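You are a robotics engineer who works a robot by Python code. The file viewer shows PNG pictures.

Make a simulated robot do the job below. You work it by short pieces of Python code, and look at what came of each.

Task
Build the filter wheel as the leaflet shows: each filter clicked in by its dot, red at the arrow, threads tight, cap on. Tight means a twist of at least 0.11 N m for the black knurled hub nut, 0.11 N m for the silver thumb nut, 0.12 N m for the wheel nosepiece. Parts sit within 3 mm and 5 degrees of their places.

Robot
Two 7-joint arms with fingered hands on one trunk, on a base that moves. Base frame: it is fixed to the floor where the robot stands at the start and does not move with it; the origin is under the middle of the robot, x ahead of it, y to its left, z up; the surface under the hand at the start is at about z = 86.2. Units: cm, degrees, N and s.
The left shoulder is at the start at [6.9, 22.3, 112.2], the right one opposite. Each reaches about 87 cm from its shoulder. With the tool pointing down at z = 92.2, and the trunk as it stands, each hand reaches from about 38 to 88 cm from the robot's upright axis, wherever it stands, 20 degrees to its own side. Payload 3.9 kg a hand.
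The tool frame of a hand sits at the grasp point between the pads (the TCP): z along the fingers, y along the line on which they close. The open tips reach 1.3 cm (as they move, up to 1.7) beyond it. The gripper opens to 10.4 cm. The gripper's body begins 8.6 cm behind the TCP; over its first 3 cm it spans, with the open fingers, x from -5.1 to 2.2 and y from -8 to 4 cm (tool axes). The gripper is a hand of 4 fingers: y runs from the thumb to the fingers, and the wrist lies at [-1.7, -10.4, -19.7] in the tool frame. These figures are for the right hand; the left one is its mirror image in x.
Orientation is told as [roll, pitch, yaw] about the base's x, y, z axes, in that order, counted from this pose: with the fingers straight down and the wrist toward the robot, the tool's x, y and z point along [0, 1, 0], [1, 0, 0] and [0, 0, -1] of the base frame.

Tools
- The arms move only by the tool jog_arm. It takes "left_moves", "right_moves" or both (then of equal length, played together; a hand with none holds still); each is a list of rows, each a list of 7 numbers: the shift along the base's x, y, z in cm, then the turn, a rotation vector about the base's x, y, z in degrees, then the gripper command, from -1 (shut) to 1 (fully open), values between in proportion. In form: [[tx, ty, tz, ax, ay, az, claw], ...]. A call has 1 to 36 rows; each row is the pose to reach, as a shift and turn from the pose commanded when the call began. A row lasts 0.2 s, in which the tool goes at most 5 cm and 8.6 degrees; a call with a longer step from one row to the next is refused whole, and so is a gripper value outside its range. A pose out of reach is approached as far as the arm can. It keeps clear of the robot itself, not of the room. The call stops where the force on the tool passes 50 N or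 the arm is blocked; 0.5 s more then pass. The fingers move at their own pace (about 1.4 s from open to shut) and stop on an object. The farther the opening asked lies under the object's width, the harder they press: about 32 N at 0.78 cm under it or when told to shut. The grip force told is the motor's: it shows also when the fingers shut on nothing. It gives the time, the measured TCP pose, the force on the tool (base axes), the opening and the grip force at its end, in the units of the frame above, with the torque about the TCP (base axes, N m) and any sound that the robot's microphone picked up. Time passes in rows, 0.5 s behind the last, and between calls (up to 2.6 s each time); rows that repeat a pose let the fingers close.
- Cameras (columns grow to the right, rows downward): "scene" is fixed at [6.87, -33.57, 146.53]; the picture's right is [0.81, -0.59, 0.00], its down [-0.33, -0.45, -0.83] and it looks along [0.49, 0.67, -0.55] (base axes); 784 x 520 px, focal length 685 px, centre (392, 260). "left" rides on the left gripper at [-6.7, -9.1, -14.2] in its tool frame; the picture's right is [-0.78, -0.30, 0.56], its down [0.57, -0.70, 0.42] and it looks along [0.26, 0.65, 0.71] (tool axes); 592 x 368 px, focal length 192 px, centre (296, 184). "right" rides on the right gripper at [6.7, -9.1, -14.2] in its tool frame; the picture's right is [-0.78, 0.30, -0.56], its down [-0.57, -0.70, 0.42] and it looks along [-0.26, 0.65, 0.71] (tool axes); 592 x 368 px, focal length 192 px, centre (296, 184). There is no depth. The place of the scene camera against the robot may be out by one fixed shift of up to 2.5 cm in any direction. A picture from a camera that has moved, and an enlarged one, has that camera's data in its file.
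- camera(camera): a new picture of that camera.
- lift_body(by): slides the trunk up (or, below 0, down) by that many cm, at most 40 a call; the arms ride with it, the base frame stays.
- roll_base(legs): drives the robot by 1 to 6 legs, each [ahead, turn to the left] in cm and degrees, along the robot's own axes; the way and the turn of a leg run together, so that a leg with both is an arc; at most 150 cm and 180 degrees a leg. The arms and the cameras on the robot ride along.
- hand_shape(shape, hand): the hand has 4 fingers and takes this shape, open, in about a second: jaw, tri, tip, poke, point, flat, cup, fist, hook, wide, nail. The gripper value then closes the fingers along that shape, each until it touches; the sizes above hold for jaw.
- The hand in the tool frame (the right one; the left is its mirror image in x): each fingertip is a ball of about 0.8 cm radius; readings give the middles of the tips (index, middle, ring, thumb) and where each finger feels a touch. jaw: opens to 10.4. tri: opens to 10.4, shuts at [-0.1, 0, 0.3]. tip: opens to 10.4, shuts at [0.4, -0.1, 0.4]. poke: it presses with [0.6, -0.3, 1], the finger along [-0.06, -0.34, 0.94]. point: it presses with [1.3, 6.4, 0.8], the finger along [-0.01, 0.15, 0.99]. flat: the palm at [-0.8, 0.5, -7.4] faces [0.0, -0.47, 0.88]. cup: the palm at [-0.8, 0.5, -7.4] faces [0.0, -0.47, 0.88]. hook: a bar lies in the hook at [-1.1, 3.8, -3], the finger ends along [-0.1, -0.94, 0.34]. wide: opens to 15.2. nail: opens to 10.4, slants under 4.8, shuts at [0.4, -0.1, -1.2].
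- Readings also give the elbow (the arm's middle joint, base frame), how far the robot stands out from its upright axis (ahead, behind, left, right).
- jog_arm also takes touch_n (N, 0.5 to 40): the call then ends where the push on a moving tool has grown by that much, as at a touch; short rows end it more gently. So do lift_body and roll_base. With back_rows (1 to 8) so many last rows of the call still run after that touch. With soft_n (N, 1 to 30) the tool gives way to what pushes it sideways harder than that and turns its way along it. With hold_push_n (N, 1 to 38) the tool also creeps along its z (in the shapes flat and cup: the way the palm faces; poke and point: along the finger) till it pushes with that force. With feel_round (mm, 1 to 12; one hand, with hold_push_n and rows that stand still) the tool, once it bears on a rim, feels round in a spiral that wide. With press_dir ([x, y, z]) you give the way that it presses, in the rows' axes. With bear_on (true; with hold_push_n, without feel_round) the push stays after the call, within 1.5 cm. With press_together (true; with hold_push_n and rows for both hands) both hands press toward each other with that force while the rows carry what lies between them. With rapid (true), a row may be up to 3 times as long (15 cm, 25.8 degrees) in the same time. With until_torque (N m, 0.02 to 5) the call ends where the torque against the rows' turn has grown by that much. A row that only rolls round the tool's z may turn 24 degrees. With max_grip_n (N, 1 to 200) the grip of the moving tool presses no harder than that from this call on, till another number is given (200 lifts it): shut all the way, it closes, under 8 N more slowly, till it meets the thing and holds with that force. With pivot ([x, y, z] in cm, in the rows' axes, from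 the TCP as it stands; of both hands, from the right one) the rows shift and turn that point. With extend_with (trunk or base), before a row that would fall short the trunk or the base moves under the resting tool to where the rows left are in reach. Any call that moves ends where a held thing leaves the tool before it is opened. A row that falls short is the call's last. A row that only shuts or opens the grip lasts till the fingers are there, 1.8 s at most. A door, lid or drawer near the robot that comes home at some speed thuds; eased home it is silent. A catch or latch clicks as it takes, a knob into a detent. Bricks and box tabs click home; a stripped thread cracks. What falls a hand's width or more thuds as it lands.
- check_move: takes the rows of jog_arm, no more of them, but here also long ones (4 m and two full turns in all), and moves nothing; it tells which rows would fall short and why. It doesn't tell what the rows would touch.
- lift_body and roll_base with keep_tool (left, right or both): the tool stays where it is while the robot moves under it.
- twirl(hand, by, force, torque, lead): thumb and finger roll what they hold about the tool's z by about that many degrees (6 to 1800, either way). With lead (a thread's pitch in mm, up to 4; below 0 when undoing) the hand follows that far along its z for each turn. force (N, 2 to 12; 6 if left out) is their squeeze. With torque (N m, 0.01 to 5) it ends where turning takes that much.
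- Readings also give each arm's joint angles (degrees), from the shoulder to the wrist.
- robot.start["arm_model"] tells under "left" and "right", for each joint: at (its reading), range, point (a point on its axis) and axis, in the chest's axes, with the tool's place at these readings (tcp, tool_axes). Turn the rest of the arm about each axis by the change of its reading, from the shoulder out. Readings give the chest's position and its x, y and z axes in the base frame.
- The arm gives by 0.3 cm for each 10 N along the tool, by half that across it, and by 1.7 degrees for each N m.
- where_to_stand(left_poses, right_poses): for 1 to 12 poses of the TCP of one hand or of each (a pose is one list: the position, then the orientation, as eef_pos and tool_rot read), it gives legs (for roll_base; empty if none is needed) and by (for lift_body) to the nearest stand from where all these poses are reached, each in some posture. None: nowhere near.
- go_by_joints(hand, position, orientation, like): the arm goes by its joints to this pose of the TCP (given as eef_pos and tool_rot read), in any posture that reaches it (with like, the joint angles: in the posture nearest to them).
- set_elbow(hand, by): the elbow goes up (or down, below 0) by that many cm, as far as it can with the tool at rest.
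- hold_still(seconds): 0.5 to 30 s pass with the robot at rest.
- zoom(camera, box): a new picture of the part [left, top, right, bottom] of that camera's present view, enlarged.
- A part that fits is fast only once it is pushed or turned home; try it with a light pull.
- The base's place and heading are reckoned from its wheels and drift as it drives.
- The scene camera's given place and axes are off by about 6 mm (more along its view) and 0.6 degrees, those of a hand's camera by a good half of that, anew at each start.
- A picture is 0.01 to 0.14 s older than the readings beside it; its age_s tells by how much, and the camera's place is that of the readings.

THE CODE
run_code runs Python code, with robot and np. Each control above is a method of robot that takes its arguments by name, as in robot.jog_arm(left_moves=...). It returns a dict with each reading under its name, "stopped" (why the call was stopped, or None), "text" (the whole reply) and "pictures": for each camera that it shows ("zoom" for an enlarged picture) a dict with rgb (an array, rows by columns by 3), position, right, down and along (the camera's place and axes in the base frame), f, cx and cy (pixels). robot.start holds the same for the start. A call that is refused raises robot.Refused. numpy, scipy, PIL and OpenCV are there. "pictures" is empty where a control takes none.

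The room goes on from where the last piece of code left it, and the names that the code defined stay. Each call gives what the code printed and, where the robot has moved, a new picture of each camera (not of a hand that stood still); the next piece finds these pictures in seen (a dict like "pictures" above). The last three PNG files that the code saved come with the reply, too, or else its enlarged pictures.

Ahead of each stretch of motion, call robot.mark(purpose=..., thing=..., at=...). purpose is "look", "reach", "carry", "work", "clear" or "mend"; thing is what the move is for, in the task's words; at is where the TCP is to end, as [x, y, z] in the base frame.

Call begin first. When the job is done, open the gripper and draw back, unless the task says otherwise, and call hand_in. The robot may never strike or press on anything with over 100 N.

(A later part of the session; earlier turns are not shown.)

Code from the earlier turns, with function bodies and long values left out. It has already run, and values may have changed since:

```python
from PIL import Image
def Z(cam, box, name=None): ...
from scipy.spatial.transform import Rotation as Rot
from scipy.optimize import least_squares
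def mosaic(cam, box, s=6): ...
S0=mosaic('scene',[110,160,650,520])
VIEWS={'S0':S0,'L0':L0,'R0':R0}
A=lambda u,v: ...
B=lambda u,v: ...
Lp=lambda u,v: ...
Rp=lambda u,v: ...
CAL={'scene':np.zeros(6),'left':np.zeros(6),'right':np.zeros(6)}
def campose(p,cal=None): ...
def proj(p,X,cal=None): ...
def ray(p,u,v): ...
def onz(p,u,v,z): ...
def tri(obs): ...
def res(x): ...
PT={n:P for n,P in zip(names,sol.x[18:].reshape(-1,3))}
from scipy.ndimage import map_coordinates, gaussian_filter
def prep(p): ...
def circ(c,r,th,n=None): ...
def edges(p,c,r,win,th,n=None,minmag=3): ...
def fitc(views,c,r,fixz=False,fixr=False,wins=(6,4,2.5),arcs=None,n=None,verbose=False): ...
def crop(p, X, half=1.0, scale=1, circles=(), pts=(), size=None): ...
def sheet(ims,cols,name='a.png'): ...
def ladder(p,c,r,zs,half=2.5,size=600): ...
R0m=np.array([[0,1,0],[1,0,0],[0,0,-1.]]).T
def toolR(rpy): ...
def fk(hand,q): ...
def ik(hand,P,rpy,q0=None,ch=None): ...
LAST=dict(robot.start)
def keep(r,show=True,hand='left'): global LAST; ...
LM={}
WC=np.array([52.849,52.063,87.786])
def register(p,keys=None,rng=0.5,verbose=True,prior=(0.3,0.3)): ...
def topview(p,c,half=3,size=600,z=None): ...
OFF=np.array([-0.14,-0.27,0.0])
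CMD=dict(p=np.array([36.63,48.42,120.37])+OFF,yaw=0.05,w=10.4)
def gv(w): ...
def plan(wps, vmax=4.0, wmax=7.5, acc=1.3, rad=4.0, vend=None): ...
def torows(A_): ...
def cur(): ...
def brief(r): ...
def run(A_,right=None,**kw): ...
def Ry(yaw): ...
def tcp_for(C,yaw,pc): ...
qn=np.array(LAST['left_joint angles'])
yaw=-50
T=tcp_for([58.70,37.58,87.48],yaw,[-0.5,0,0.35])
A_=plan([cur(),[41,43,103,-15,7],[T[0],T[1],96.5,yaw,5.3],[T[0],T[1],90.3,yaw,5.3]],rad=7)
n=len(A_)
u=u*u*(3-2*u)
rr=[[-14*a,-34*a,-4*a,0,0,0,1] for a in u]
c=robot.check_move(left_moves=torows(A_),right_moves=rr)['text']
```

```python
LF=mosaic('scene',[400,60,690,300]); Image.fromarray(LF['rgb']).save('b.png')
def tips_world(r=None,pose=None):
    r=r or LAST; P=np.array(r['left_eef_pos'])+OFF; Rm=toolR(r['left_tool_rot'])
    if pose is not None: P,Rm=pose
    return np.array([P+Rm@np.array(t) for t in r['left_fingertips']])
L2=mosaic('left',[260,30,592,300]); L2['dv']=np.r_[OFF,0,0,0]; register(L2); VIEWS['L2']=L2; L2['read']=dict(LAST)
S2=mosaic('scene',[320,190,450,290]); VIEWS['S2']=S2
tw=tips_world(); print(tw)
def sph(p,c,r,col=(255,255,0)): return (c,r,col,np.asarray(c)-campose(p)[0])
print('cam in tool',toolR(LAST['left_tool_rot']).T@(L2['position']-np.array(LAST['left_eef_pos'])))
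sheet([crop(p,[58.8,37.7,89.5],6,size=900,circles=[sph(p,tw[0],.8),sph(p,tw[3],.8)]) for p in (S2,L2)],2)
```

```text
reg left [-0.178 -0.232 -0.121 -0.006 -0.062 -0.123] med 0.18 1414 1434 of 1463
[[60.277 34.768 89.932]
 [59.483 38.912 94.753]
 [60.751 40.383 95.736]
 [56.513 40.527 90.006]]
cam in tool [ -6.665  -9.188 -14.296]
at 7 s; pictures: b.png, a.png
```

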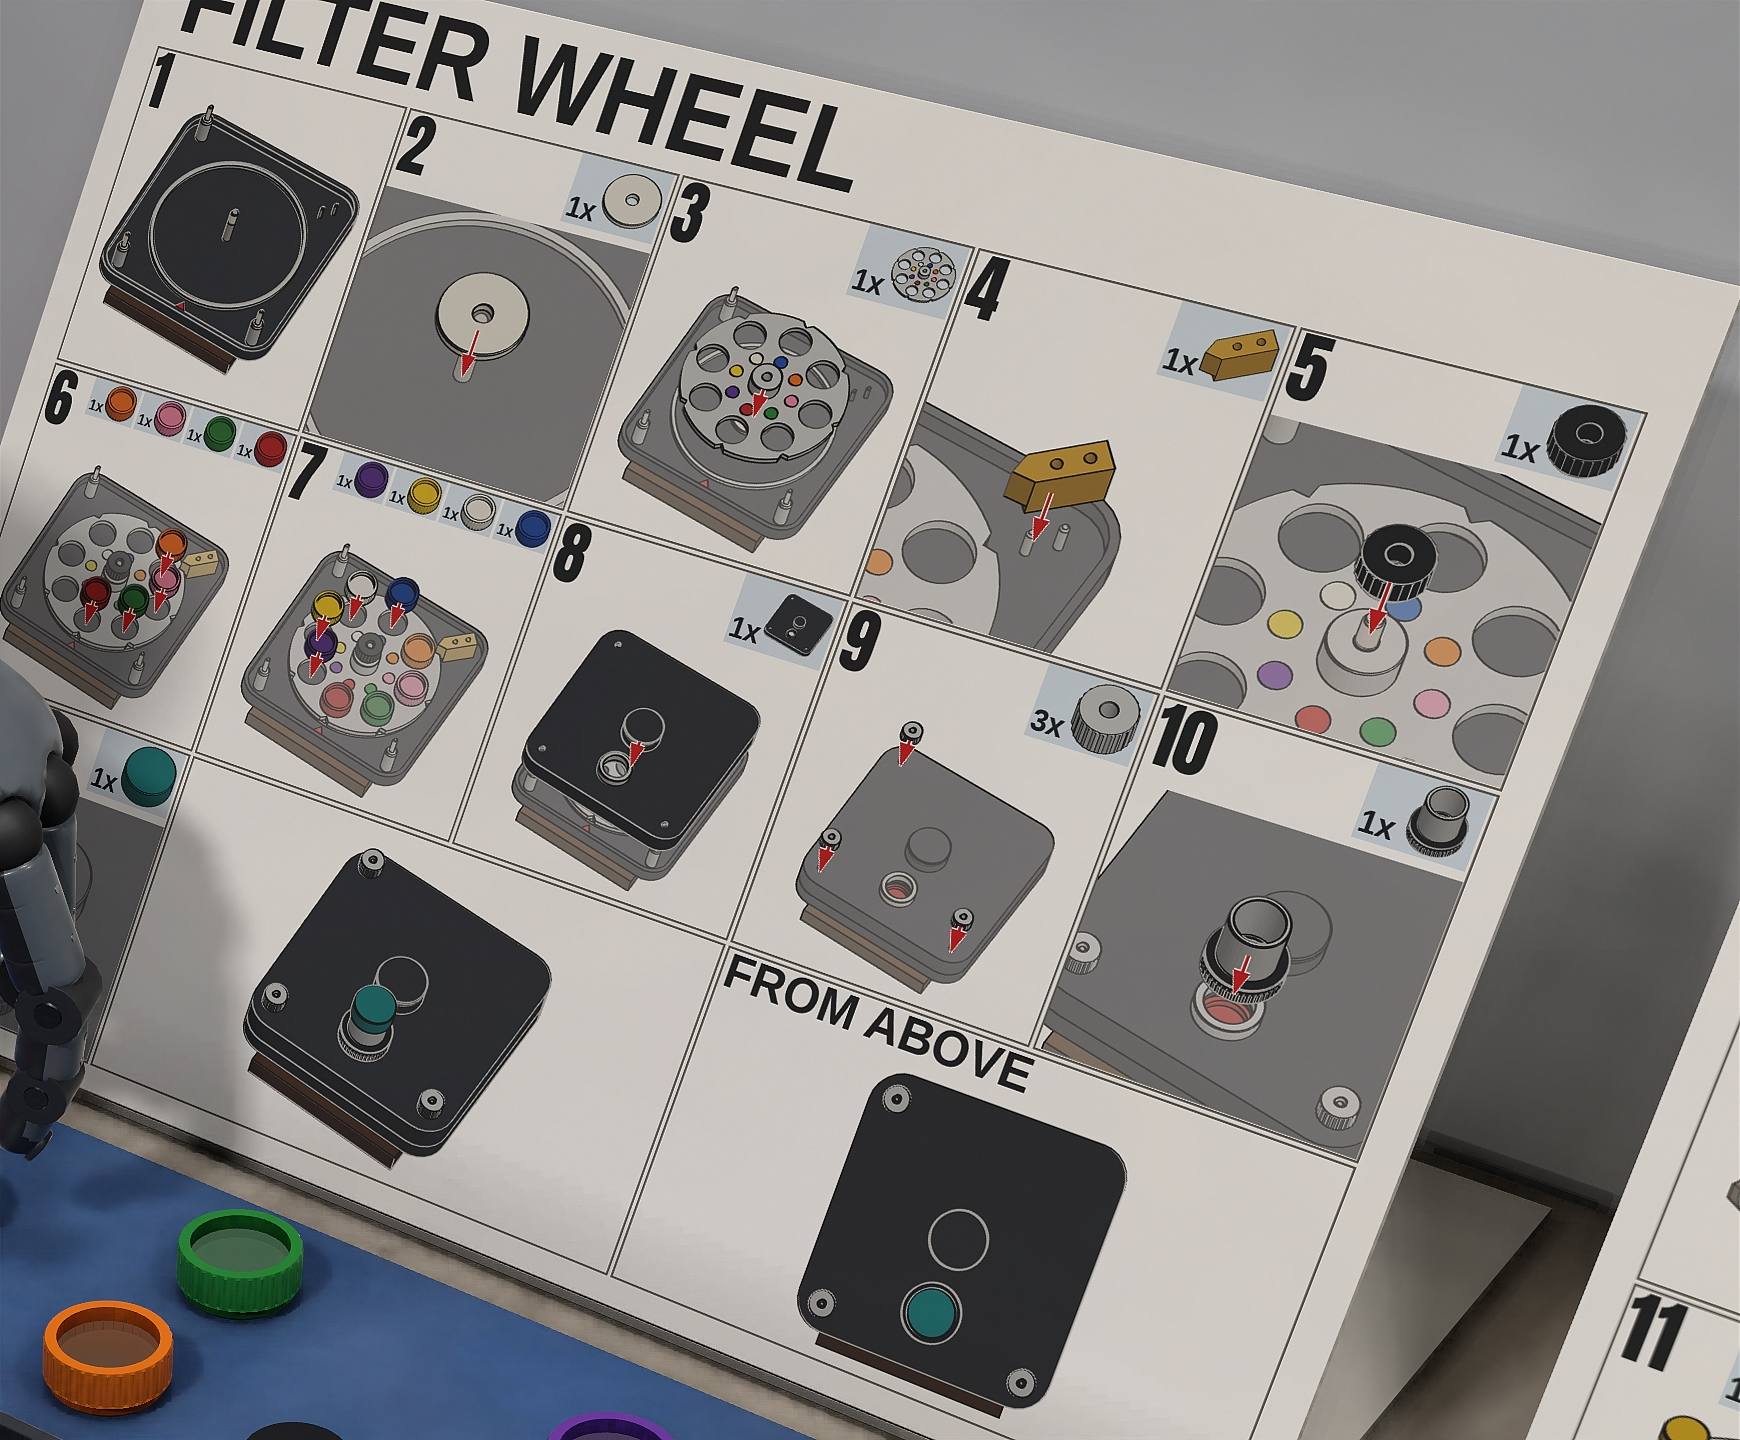

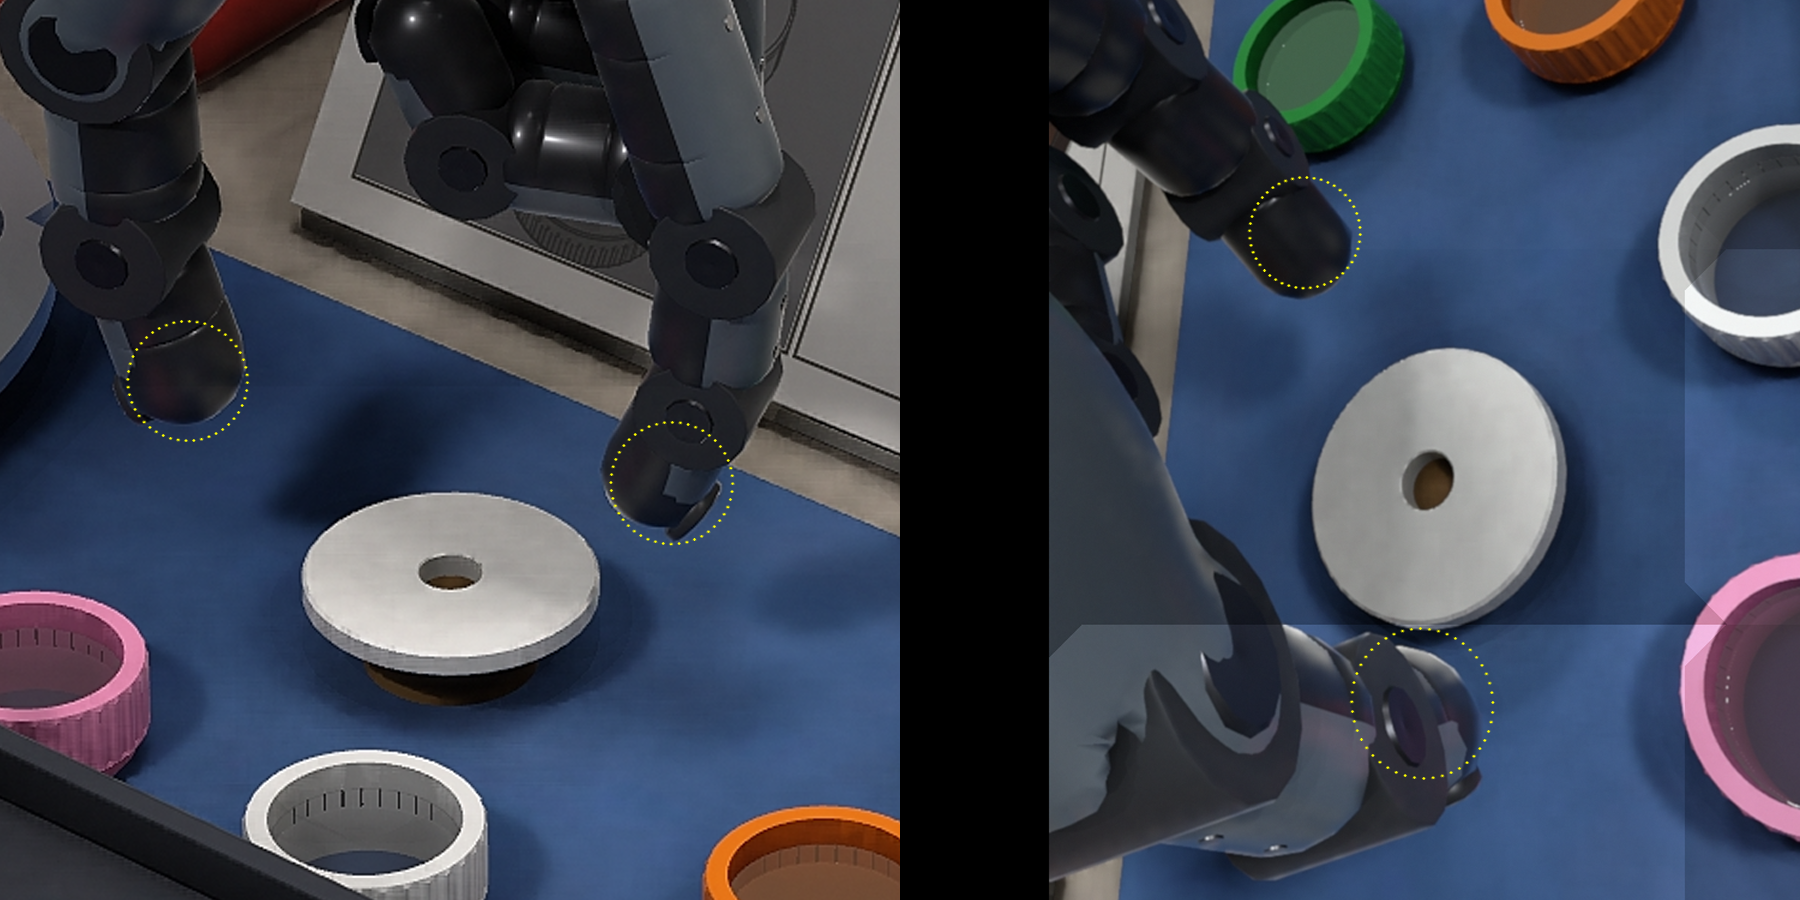

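```python
T=np.array([59.22,37.74,87.83]); yaw=-50
A_=list(plan([cur(),[*T,yaw,5.3]],acc=0.8))+[[*T,yaw,5.3],[*T,yaw,3.0]]
r=run(A_,max_grip_n=8)
```

```text
t 9.9 stop None | pos(w) [59.16 37.66 87.88] rot [0.1, 0.1, -49.9] | cmd [59.22 37.74 87.83] -50.0 | F [0.3, -0.3, 0.8] T [0.01, -0.02, 0.0] | w 3.74 gf 7.8
    left_mean force: [0.02, 0.02, 0.05]
    left_fingertips: [[-0.86, 2.49, 0.38], [1.13, -0.3, -5.2], [2.93, -0.64, -6.02], [0.11, -2.54, 0.24]]
    left_touch: [[-0.83, 1.92, 0.35], -, -, [0.03, -2.01, 0.21]]
    left_joint angles: [51.3, 53.8, -27.3, 59.5, 88.7, -74.5, -47.2]
    left joints allow a turn about the tool's z of: [20.0, -160.0]
at 10 s; pictures: scene, left
```

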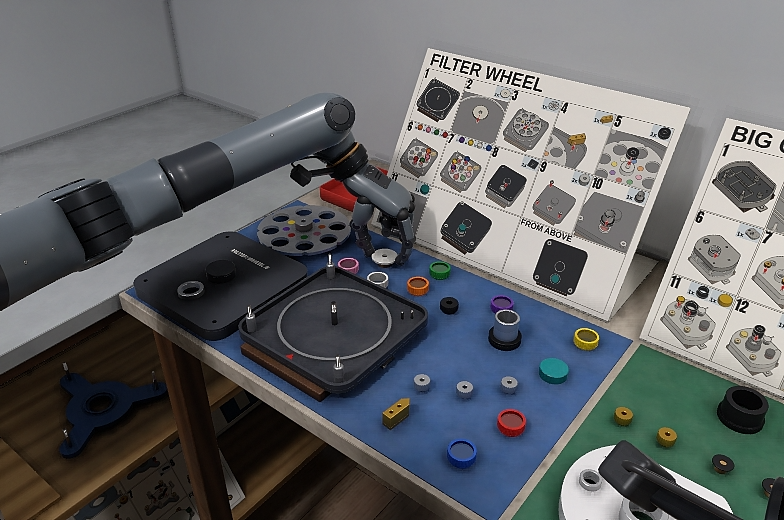

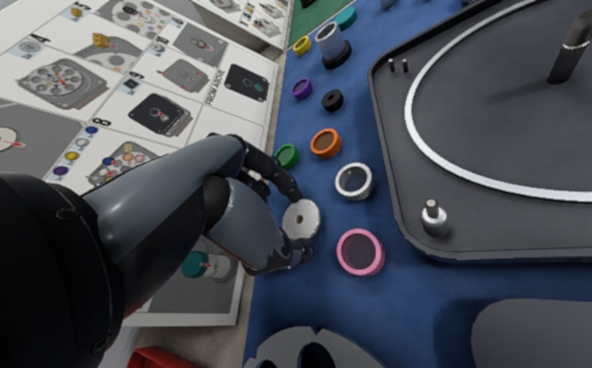

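```python
SC={k:S0[k] for k in('position','right','down','along','cam')}; SC.update(f=684.6,cx=392.,cy=260.)
def scene_at(X,hw=63,hh=42):
    u,v=proj(SC,X); l=int(round(u-hw)); t=int(round(v-hh)); p=mosaic('scene',[l,t,l+2*hw,t+2*hh]); p['dv']=np.array([.01,.01,.005,0,.007,0]); return p
NV=[3]
def look(X,box=(250,40,592,330),keys=None,hw=63,hh=42,rng=0.3):
    S=scene_at(X,hw,hh); L=mosaic('left',list(box)); L['dv']=np.r_[OFF,0,0,0]; register(L,keys,rng=rng); L['read']=dict(LAST); L['cmd']=cur()
    for q in (S,L): q.pop('g',None)
    return S,L
def fitpart(views,c,circs,n=(0,0,1),tilt=True,wins=(8,5,3,2),rng=0.0,arcs=None,fixz=False,verbose=True):
    # circs: list of (dz, r) about the axis; returns centre, normal
    x=np.r_[c,np.degrees(n[0]/n[2]),np.degrees(n[1]/n[2])].astype(float)
    def geo(x):
        nn=np.array([np.radians(x[3]),np.radians(x[4]),1.]); nn/=np.linalg.norm(nn); return x[:3],nn
    TH=lambda j,i:np.radians(np.arange(0,360,3.)) if (arcs is None or arcs[j] is None) else np.radians(np.concatenate([np.arange(a,b,2.) for a,b in arcs[j]]))
    if rng>0:
        cc,nn=geo(x); g_=np.arange(-rng,rng+.001,0.04); gz=[0] if fixz else np.arange(-.24,.25,.04)
        D=np.array([[a,b,d] for a in g_ for b in g_ for d in gz]); sc=np.zeros(len(D))
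        for j,p in enumerate(views):
            g=prep(p); th=np.radians(np.arange(0,360,6.))
            X=np.concatenate([circ(cc+dz*nn,r,th,nn) for dz,r in circs]); X2=np.concatenate([circ(cc+dz*nn,r,th+1e-3,nn) for dz,r in circs])
            t=proj(p,X2)-proj(p,X); t/=np.linalg.norm(t,axis=1)[:,None]; m=np.stack([t[:,1],-t[:,0]],1)
            uv=proj(p,X[None]+D[:,None])-0.5; P1=uv+1.8*m; P2=uv-1.8*m
            sc+=np.minimum(np.sqrt(sum((map_coordinates(ch,[P1[...,1],P1[...,0]],order=1,mode='nearest')-map_coordinates(ch,[P2[...,1],P2[...,0]],order=1,mode='nearest'))**2 for ch in g)),50).sum(1)
        x[:3]+=D[np.argmax(sc)]; wins=(4,3,2)
    free=[0,1]+([] if fixz else [2])+([3,4] if tilt else [])
    for w in wins:
        cc,nn=geo(x); E=[(p,dz,r,edges(p,cc+dz*nn,r,w,TH(j,i),nn,minmag=4)) for j,p in enumerate(views) for i,(dz,r) in enumerate(circs)]
        def f(y):
            z=x.copy(); z[free]=y; cc,nn=geo(z)
            return np.concatenate([np.sum((proj(p,circ(cc+dz*nn,r,e[0],nn))-e[1])*e[2],1) for p,dz,r,e in E])
        s=least_squares(f,x[free],loss='cauchy',f_scale=0.6); x[free]=s.x
    rr=f(s.x); cc,nn=geo(x)
    if verbose: print('part',cc,'tilt(x,y)',x[3:].round(1),'med',np.median(abs(rr)).round(2),(abs(rr)<1).sum(),len(rr),'| in tool(cmd)',Ry(CMD['yaw']).T@(cc-CMD['p']))
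    return cc,nn
def showpart(views,c,n,circs,half=4,size=800,extra=(),name='a.png',pts=()):
    sheet([crop(p,c,half,size=size,circles=[(c+dz*n,r,(255,255,0),n) for dz,r in circs]+list(extra),pts=pts) for p in views],len(views),name)
WASH=[(0,2.0),(0,0.42)]
LM.pop('washer')
S,L=look(PT['washer']); c,n=fitpart([S,L],PT['washer'],WASH,rng=0.3); showpart([S,L],c,n,WASH)
```

```text
reg left [-0.219 -0.099 -0.056 -0.121  0.022 -0.081] med 0.19 1111 1131 of 1161
part [58.713 37.682 87.674] tilt(x,y) [-0.1 -1. ] med 0.41 396 440 | in tool(cmd) [-0.426 -0.282  0.156]
at 10 s; pictures: a.png
```

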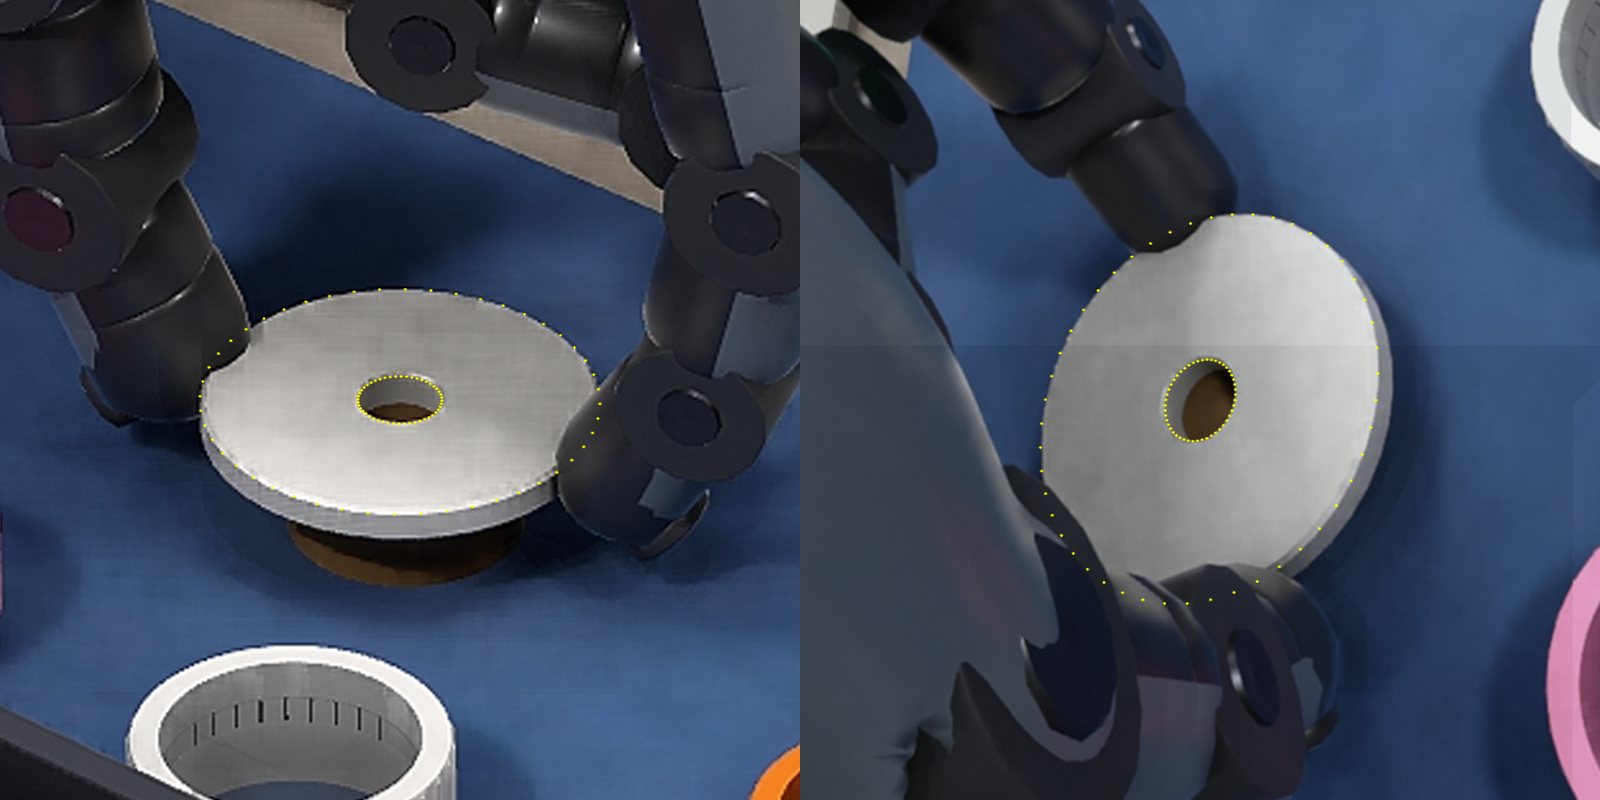

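```python
def go(wps,check=True,planargs={},tail=(),**kw):
    A_=list(plan([cur()]+[list(w) for w in wps],**planargs))+[list(t) for t in tail]
    if check:
        c=robot.check_move(left_moves=torows(np.array(A_,float)))['text']
        if not c.startswith('every row'): print('CHECK FAILED',c); raise RuntimeError('reach')
    return run(A_,**kw)
POST=np.array([43.268,27.632,91.77])
pc=np.array([-0.426,-0.282,0.156]); yaw=-50
T=tcp_for([POST[0],POST[1],92.55],yaw,pc)
robot.mark(purpose='carry',thing='washer',at=[float(T[0]),float(T[1]),89.5])
p=CMD['p']
r=go([[p[0],p[1],95.5,yaw,3.0],[T[0],T[1],95.5,yaw,3.0],[*T,yaw,3.0]],planargs=dict(vend=0.8))
S,L=look([POST[0],POST[1],92]); c,n=fitpart([S,L],[POST[0],POST[1],92.55],WASH,rng=0.4); showpart([S,L],c,n,WASH,extra=[(POST,.39,(0,255,255)),([POST[0],POST[1],88.3],.39,(0,255,255))])
print('err',c-POST)
```

```text
t 12.5 stop None | pos(w) [43.71 27.73 92.68] rot [-0.2, -0.2, -50.0] | cmd [43.776 27.69  92.706] -50.0 | F [0.3, 0.2, 0.0] T [0.03, -0.01, 0.03] | w 3.68 gf 7.8
    left_fingertips: [[-0.93, 2.39, 0.41], [1.1, -0.12, -5.67], [3.03, -0.46, -6.36], [-0.09, -2.54, 0.35]]
    left_touch: [[-0.74, 1.92, 0.38], -, -, [-0.12, -2.08, 0.32]]
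    left_joint angles: [20.9, 76.5, -13.2, 117.0, 92.0, -65.5, -14.9]
    left joints allow a turn about the tool's z of: [170.0, -160.0]
reg left [-0.218 -0.207 -0.136 -0.087  0.01  -0.058] med 0.17 824 834 of 927
part [43.237 27.639 92.558] tilt(x,y) [ 0.4 -0.2] med 0.47 370 433 | in tool(cmd) [-0.445 -0.307  0.148]
err [-0.031  0.007  0.788]
at 13 s; pictures: scene, left, a.png
```

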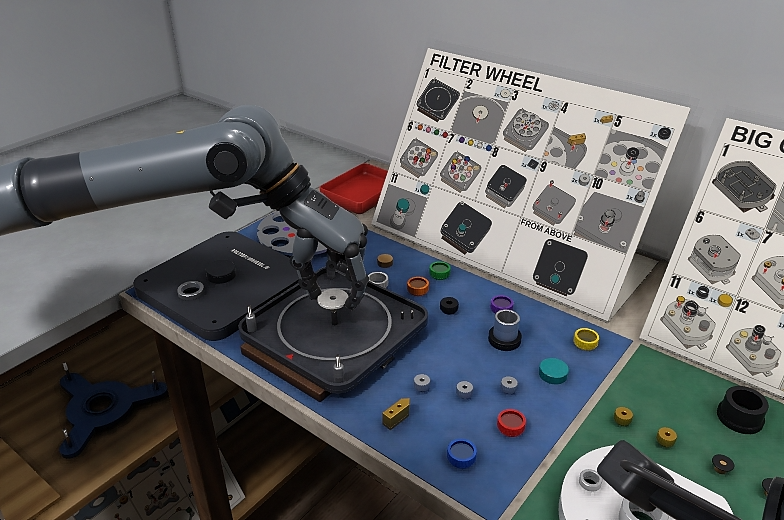

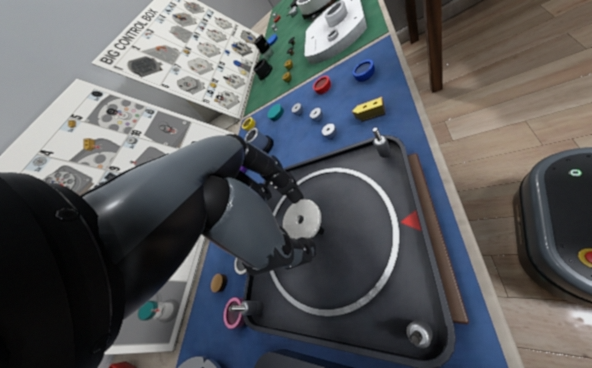

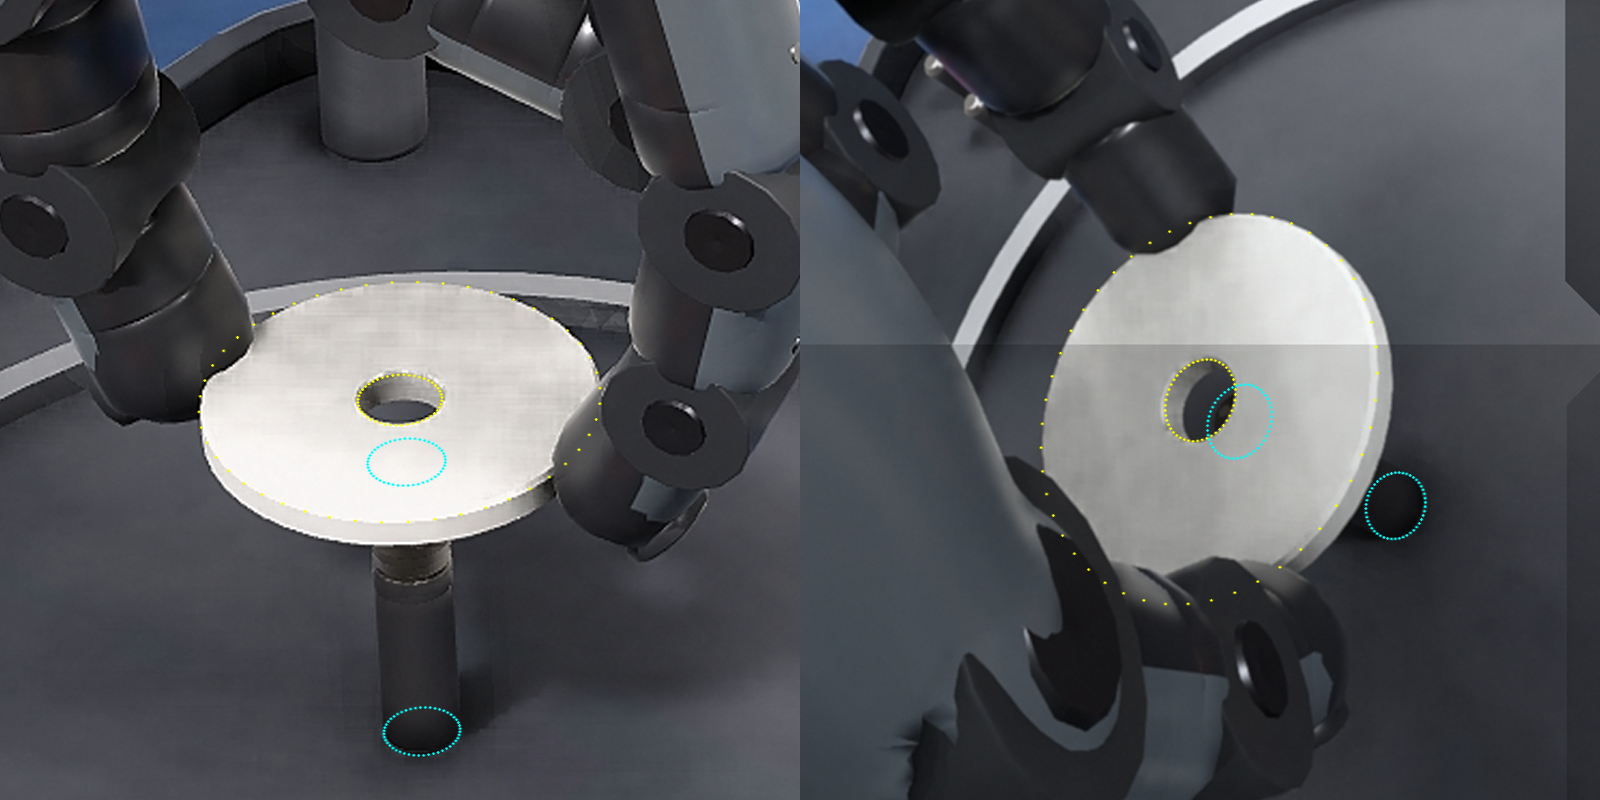

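```python
p=CMD['p']+[0.03,-0.007,0]
zs=[92.4,92.1,91.8,91.4,90.9,90.4,89.95,89.65,89.48]
r=run([[p[0],p[1],z,yaw,3.0] for z in zs],touch_n=3)
S=scene_at([POST[0],POST[1],89.3]); c,n=fitpart([S],[POST[0],POST[1],89.33],WASH,fixz=True); showpart([S],c,n,WASH)
```

```text
t 14.7 stop None | pos(w) [43.67 27.56 89.55] rot [-0.2, -0.2, -50.0] | cmd [43.806 27.683 89.48 ] -50.0 | F [-0.2, -0.1, 0.2] T [-0.03, 0.01, -0.01] | w 3.64 gf 8.3
    left_fingertips: [[-0.93, 2.39, 0.41], [1.1, -0.12, -5.67], [3.03, -0.46, -6.36], [0.06, -2.58, 0.27]]
    left_touch: [[-0.76, 1.92, 0.43], -, -, [-0.04, -2.04, 0.32]]
    left_joint angles: [18.9, 74.8, -15.5, 116.5, 89.0, -62.9, -16.2]
    left joints allow a turn about the tool's z of: [170.0, -160.0]
part [43.269 27.627 89.33 ] tilt(x,y) [-1.5 -3.3] med 0.85 121 192 | in tool(cmd) [-0.447 -0.302  0.15 ]
at 15 s; pictures: scene, left, a.png
```

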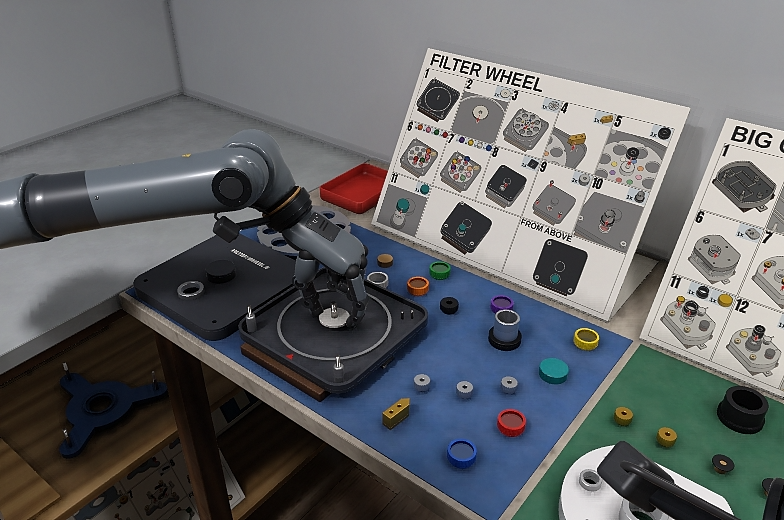

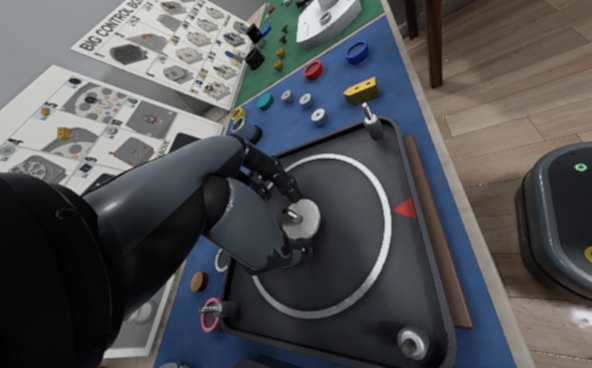

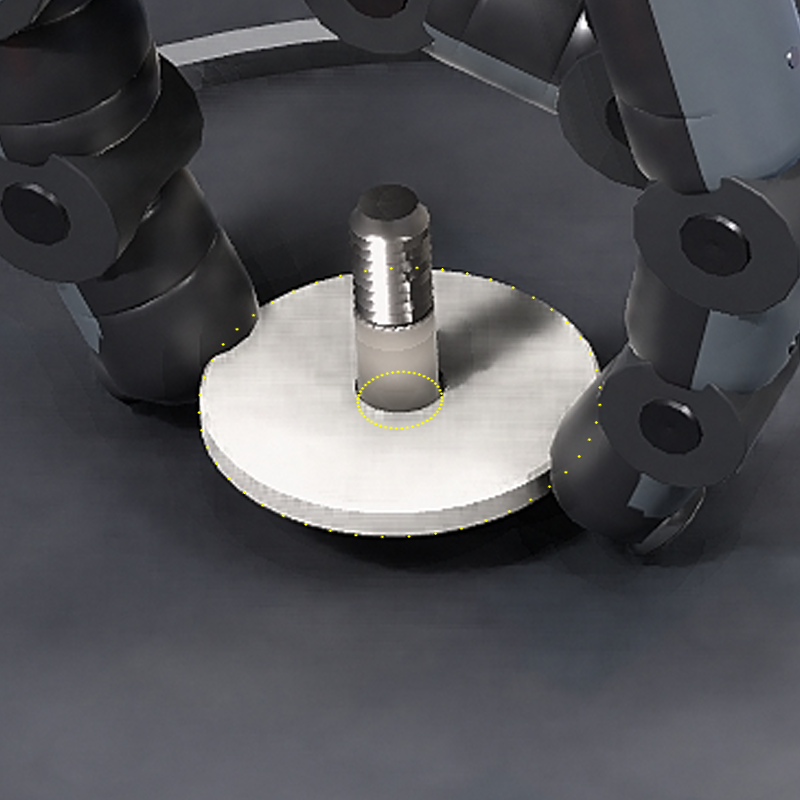

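```python
S,L=look([POST[0],POST[1],89.4]); c,n=fitpart([S,L],[POST[0],POST[1],89.45],[(0,2.0)],rng=0.2); showpart([S,L],c,n,WASH,extra=[(POST,.39,(0,255,255))])
def camtcp(L):
    pos,Rm=campose(L); return pos
print(camtcp(L)-CMD['p'], L['position']+OFF-CMD['p'])
```

```text
reg left [-0.289 -0.08  -0.072 -0.036 -0.126 -0.15 ] med 0.18 758 767 of 838
part [43.289 27.644 89.449] tilt(x,y) [1.4 0.2] med 0.23 176 195 | in tool(cmd) [-0.421 -0.302  0.031]
[-11.195   2.826  14.108] [-11.046   2.567  14.34 ]
at 15 s; pictures: a.png
```

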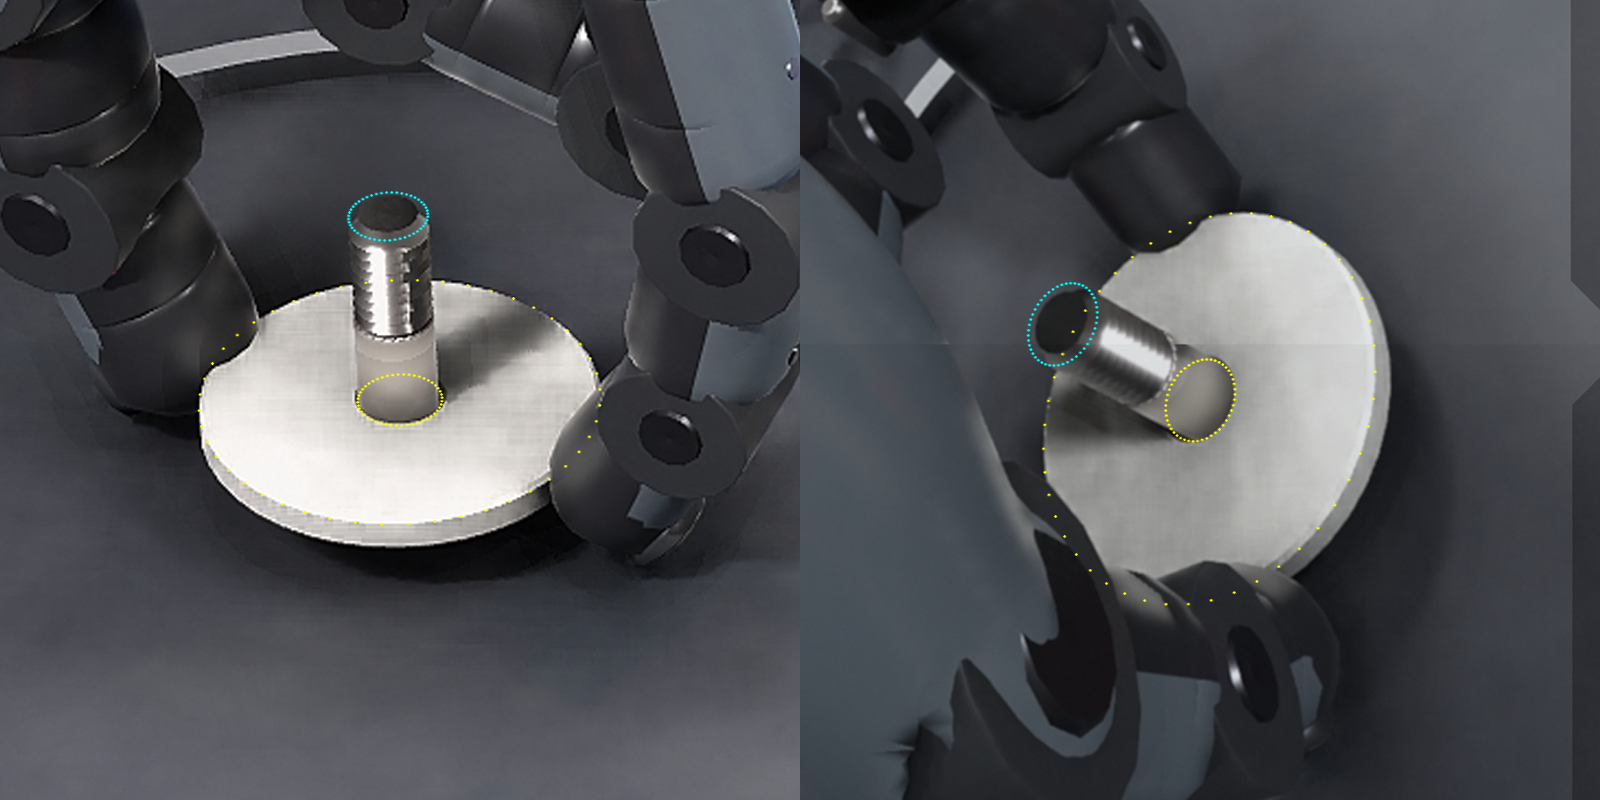

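```python
RCT=np.array([[-0.7763,-0.2978,0.5556],[0.5729,-0.701,0.4249],[0.263,0.6481,0.7148]]).T   # camera axes in the tool frame
CAMOFF=np.array([-6.68,-9.13,-14.2])
def vtcp(L,verbose=True):
    pos,Rm=campose(L); c=CAL['left']
    Rn=Rm@Rot.from_rotvec(np.radians(c[3:6])).as_matrix().T; pn=pos-Rn@c[:3]
    Rt=Rn@RCT.T; U,_,Vt=np.linalg.svd(Rt); Rt=U@Vt; P=pn-Rt@CAMOFF
    rpy=Rot.from_matrix(Rt@R0m.T).as_euler('xyz',degrees=True)
    if verbose: print('vtcp',P,rpy.round(2),'minus cmd',P-np.array(L['cmd'][:3]))
    return P,Rt
P,Rt=vtcp(L); print('washer in vtool',Rt.T@(c-P))
robot.mark(purpose='clear',thing='washer',at=[43.8,27.7,95.0])
p=CMD['p'].copy()
r=run([[*p,yaw,4.9]])
y2=-45; T=tcp_for([52.85,52.06,89.05],y2,[-0.40,-0.28,0])
robot.mark(purpose='reach',thing='wheel',at=[float(T[0]),float(T[1]),float(T[2])])
r=go([[p[0],p[1],96,yaw,4.9],[T[0],T[1],95.5,y2,4.2],[*T,y2,4.2]],planargs=dict(vend=0.7))
LM.pop('wheel',None)
S,L=look([52.85,52.06,88.3]); P,Rt=vtcp(L)
print('hub in vtool',Rt.T@([52.85,52.06,89.07]-P))
tw=tips_world(pose=(P,Rt))
S3=scene_at([POST[0],POST[1],89.3]); 
sheet([crop(p_,[52.85,52.06,88.8],4.5,size=600,circles=[sph(p_,tw[0],.8),sph(p_,tw[3],.8)]) for p_ in (S,L)]+[crop(S3,[POST[0],POST[1],89],4,size=600,circles=[([POST[0],POST[1],88.64],2.0)])],3)
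```

```text
vtcp [43.616 27.687 89.574] [ -0.07  -0.22 -50.  ] minus cmd [-0.19   0.004  0.094]
washer in vtool [-0.278 -0.178  0.124]
t 16.1 stop None | pos(w) [43.68 27.57 89.55] rot [-0.2, -0.2, -50.0] | cmd [43.806 27.683 89.48 ] -50.0 | F [0.3, -0.1, -0.7] T [-0.01, 0.01, 0.0] | w 4.86 gf 0.1
    left_mean force: [-0.31, -0.24, -0.11]
    left_fingertips: [[-0.99, 3.03, 0.37], [1.08, -0.42, -4.69], [3.03, -0.69, -5.52], [-0.04, -3.29, 0.25]]
    left_joint angles: [18.9, 74.8, -15.5, 116.5, 89.0, -62.9, -16.2]
    left joints allow a turn about the tool's z of: [170.0, -160.0]
t 19.2 stop None | pos(w) [53.01 52.14 89.07] rot [-0.2, 0.1, -45.4] | cmd [53.331 52.145 89.05 ] -45.0 | F [-0.3, 0.0, -0.1] T [0.0, 0.0, 0.0] | w 4.21 gf 0.0
    left_fingertips: [[-0.85, 2.75, 0.32], [1.1, -0.25, -4.63], [3.03, -0.67, -5.36], [0.05, -3.0, 0.24]]
    left_joint angles: [47.2, 62.5, -18.7, 49.5, 92.5, -81.5, -59.3]
    left joints allow a turn about the tool's z of: [10.0, -170.0]
reg left [-0.287 -0.159 -0.16  -0.043 -0.022 -0.164] med 0.19 805 810 of 811
vtcp [53.032 52.206 89.112] [ -0.05   0.02 -45.29] minus cmd [-0.299  0.061  0.062]
hub in vtool [-0.232 -0.024  0.042]
at 19 s; pictures: scene, left, a.png
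```

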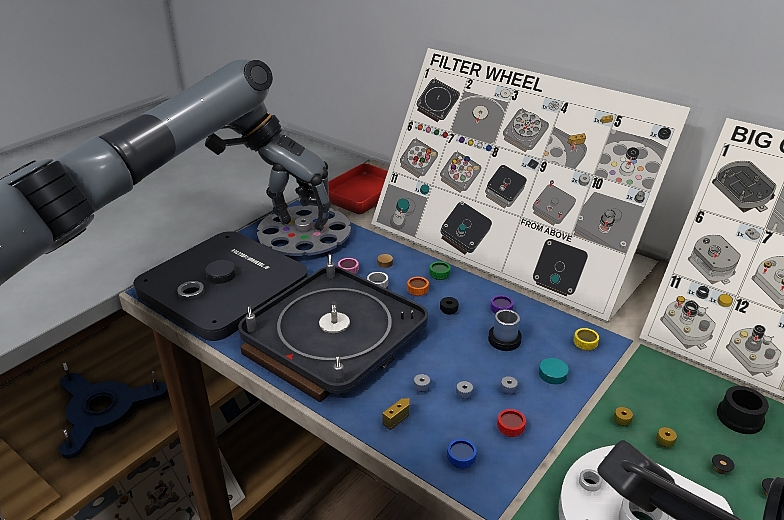

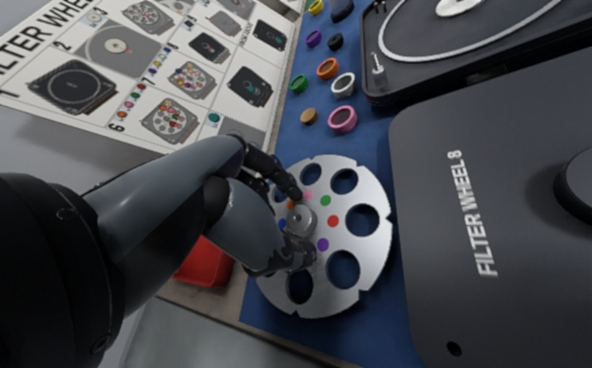

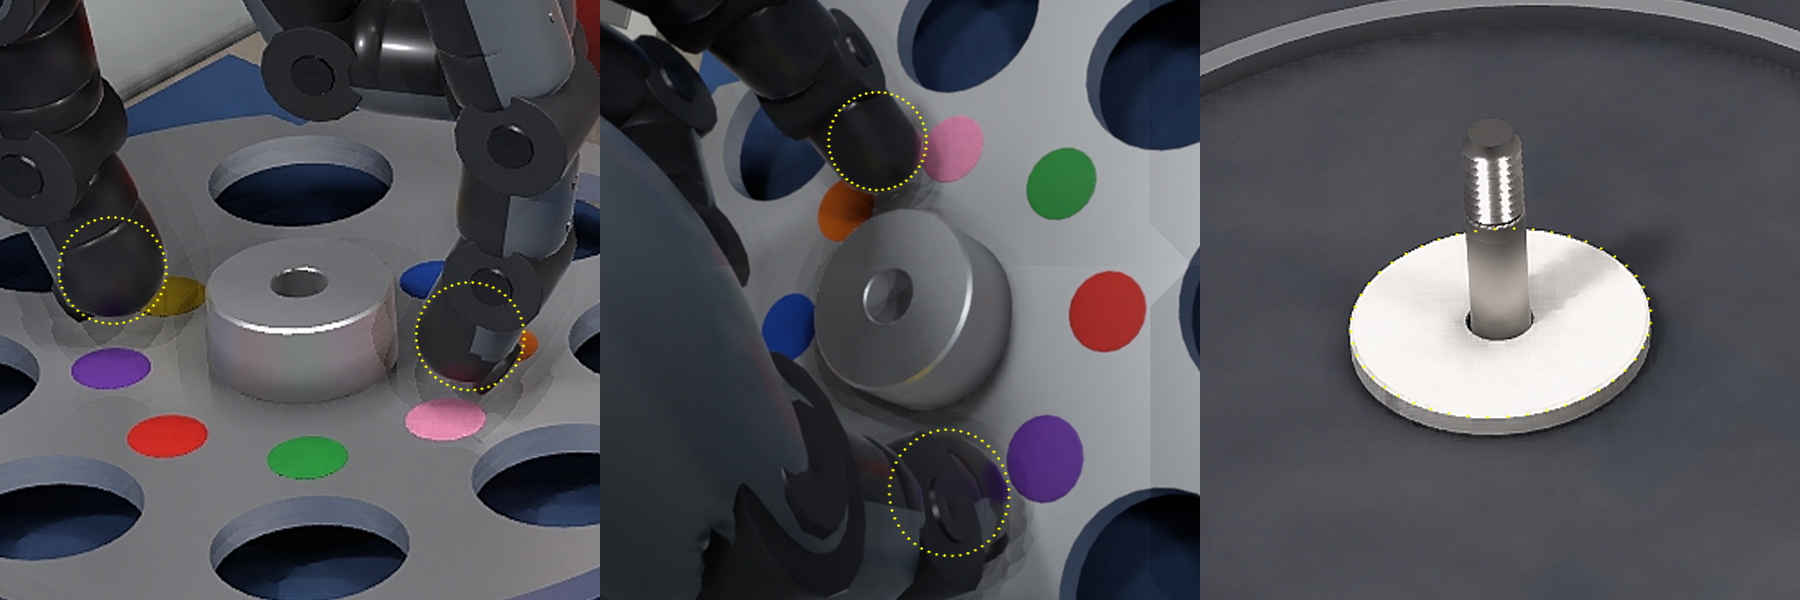

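```python
yaw=-45
p=CMD['p']+Ry(yaw)@np.array([0.04,0.16,0.04])
r=run([[*p,yaw,3.6],[*p,yaw,1.8]],max_grip_n=16)
WHEEL=[(0,7.61)]
def wheelholes(c,a0,n=(0,0,1)):
    n=np.asarray(n,float); out=[]
    for a in np.radians(a0+45*np.arange(8)):
        d=5.405*np.array([np.cos(a),np.sin(a),0]); d[2]=-(d[:2]@n[:2])/n[2]; out.append(np.asarray(c)+d)
    return out
def fitwheel(views,c,a0=-164.63,rng=0.3,tilt=True,skip=()):
    x=np.r_[c,0,0,a0]; th=np.radians(np.arange(0,360,4.))
    def geo(x):
        nn=np.array([np.radians(x[3]),np.radians(x[4]),1.]); nn/=np.linalg.norm(nn); return [h for i,h in enumerate(wheelholes(x[:3],x[5],nn)) if i not in skip],nn
    if rng>0:
        best=(-1,None); g_=np.arange(-rng,rng+.001,0.05); D=np.array([[a,b,d] for a in g_ for b in g_ for d in np.arange(-.25,.26,.05)])
        for da in (-3,-2,-1,0,1,2,3):
            hs,nn=geo(x+[0,0,0,0,0,da]); sc=np.zeros(len(D)); t_=th[::3]
            X=np.concatenate([circ(h,1.431,t_,nn) for h in hs]); X2=np.concatenate([circ(h,1.431,t_+1e-3,nn) for h in hs])
            for p in views:
                g=prep(p); t=proj(p,X2)-proj(p,X); t/=np.linalg.norm(t,axis=1)[:,None]; m=np.stack([t[:,1],-t[:,0]],1)
                uv=proj(p,X[None]+D[:,None])-0.5; P1=uv+2*m; P2=uv-2*m
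                sc+=np.minimum(np.sqrt(sum((map_coordinates(ch,[P1[...,1],P1[...,0]],order=1,mode='nearest')-map_coordinates(ch,[P2[...,1],P2[...,0]],order=1,mode='nearest'))**2 for ch in g)),30).sum(1)
            if sc.max()>best[0]: best=(sc.max(),np.r_[D[np.argmax(sc)],0,0,da])
        x=x+best[1]
    free=[0,1,2,5]+([3,4] if tilt else [])
    for w in (8,6,4,3,2):
        hs,nn=geo(x); E=[(p,i,edges(p,h,1.431,w,th,nn,minmag=3)) for p in views for i,h in enumerate(hs)]
        def f(y):
            z=x.copy(); z[free]=y; hs,nn=geo(z)
            return np.concatenate([np.sum((proj(p,circ(hs[i],1.431,e[0],nn))-e[1])*e[2],1) for p,i,e in E])
        s=least_squares(f,x[free],loss='cauchy',f_scale=0.6); x[free]=s.x
    rr=f(s.x); hs,nn=geo(x); print('wheel',x[:3],'tilt',x[3:5].round(2),'angle',x[5].round(2),'med',np.median(abs(rr)).round(2),(abs(rr)<1).sum(),len(rr),'| in tool(cmd)',Ry(CMD['yaw']).T@(x[:3]-CMD['p']))
    return x,hs,nn
S,L=look([52.85,52.06,88.3]); vtcp(L); x,hs,nn=fitwheel([S,L],WC)
sheet([crop(p_,x[:3],8.5,size=900,circles=[(h,1.431,(255,255,0),nn) for h in hs]) for p_ in (S,L)],2)
```

```text
t 21.6 stop None | pos(w) [53.4  52.19 89.06] rot [-0.2, 0.1, -45.3] | cmd [53.472 52.06  89.01 ] -45.0 | F [0.5, 0.2, 0.3] T [0.06, 0.0, 0.0] | w 2.46 gf 16.0
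    left_fingertips: [[-0.77, 1.74, 0.22], [1.14, -0.35, -5.74], [2.97, -0.45, -6.41], [0.22, -1.9, 0.15]]
    left_touch: [[-0.68, 1.24, 0.26], -, -, [0.0, -1.41, 0.15]]
    left_joint angles: [47.9, 62.1, -18.9, 48.8, 92.2, -81.5, -59.5]
    left joints allow a turn about the tool's z of: [10.0, -170.0]
reg left [-0.191 -0.174 -0.03  -0.092 -0.002 -0.115] med 0.18 777 781 of 782
vtcp [53.264 52.145 89.075] [ -0.01   0.03 -45.27] minus cmd [-0.209  0.085  0.065]
wheel [52.999 52.136 87.786] tilt [-0.06  0.01] angle -170.29 med 0.29 1080 1181 | in tool(cmd) [-0.281 -0.388  1.224]
at 22 s; pictures: scene, left, a.png
```

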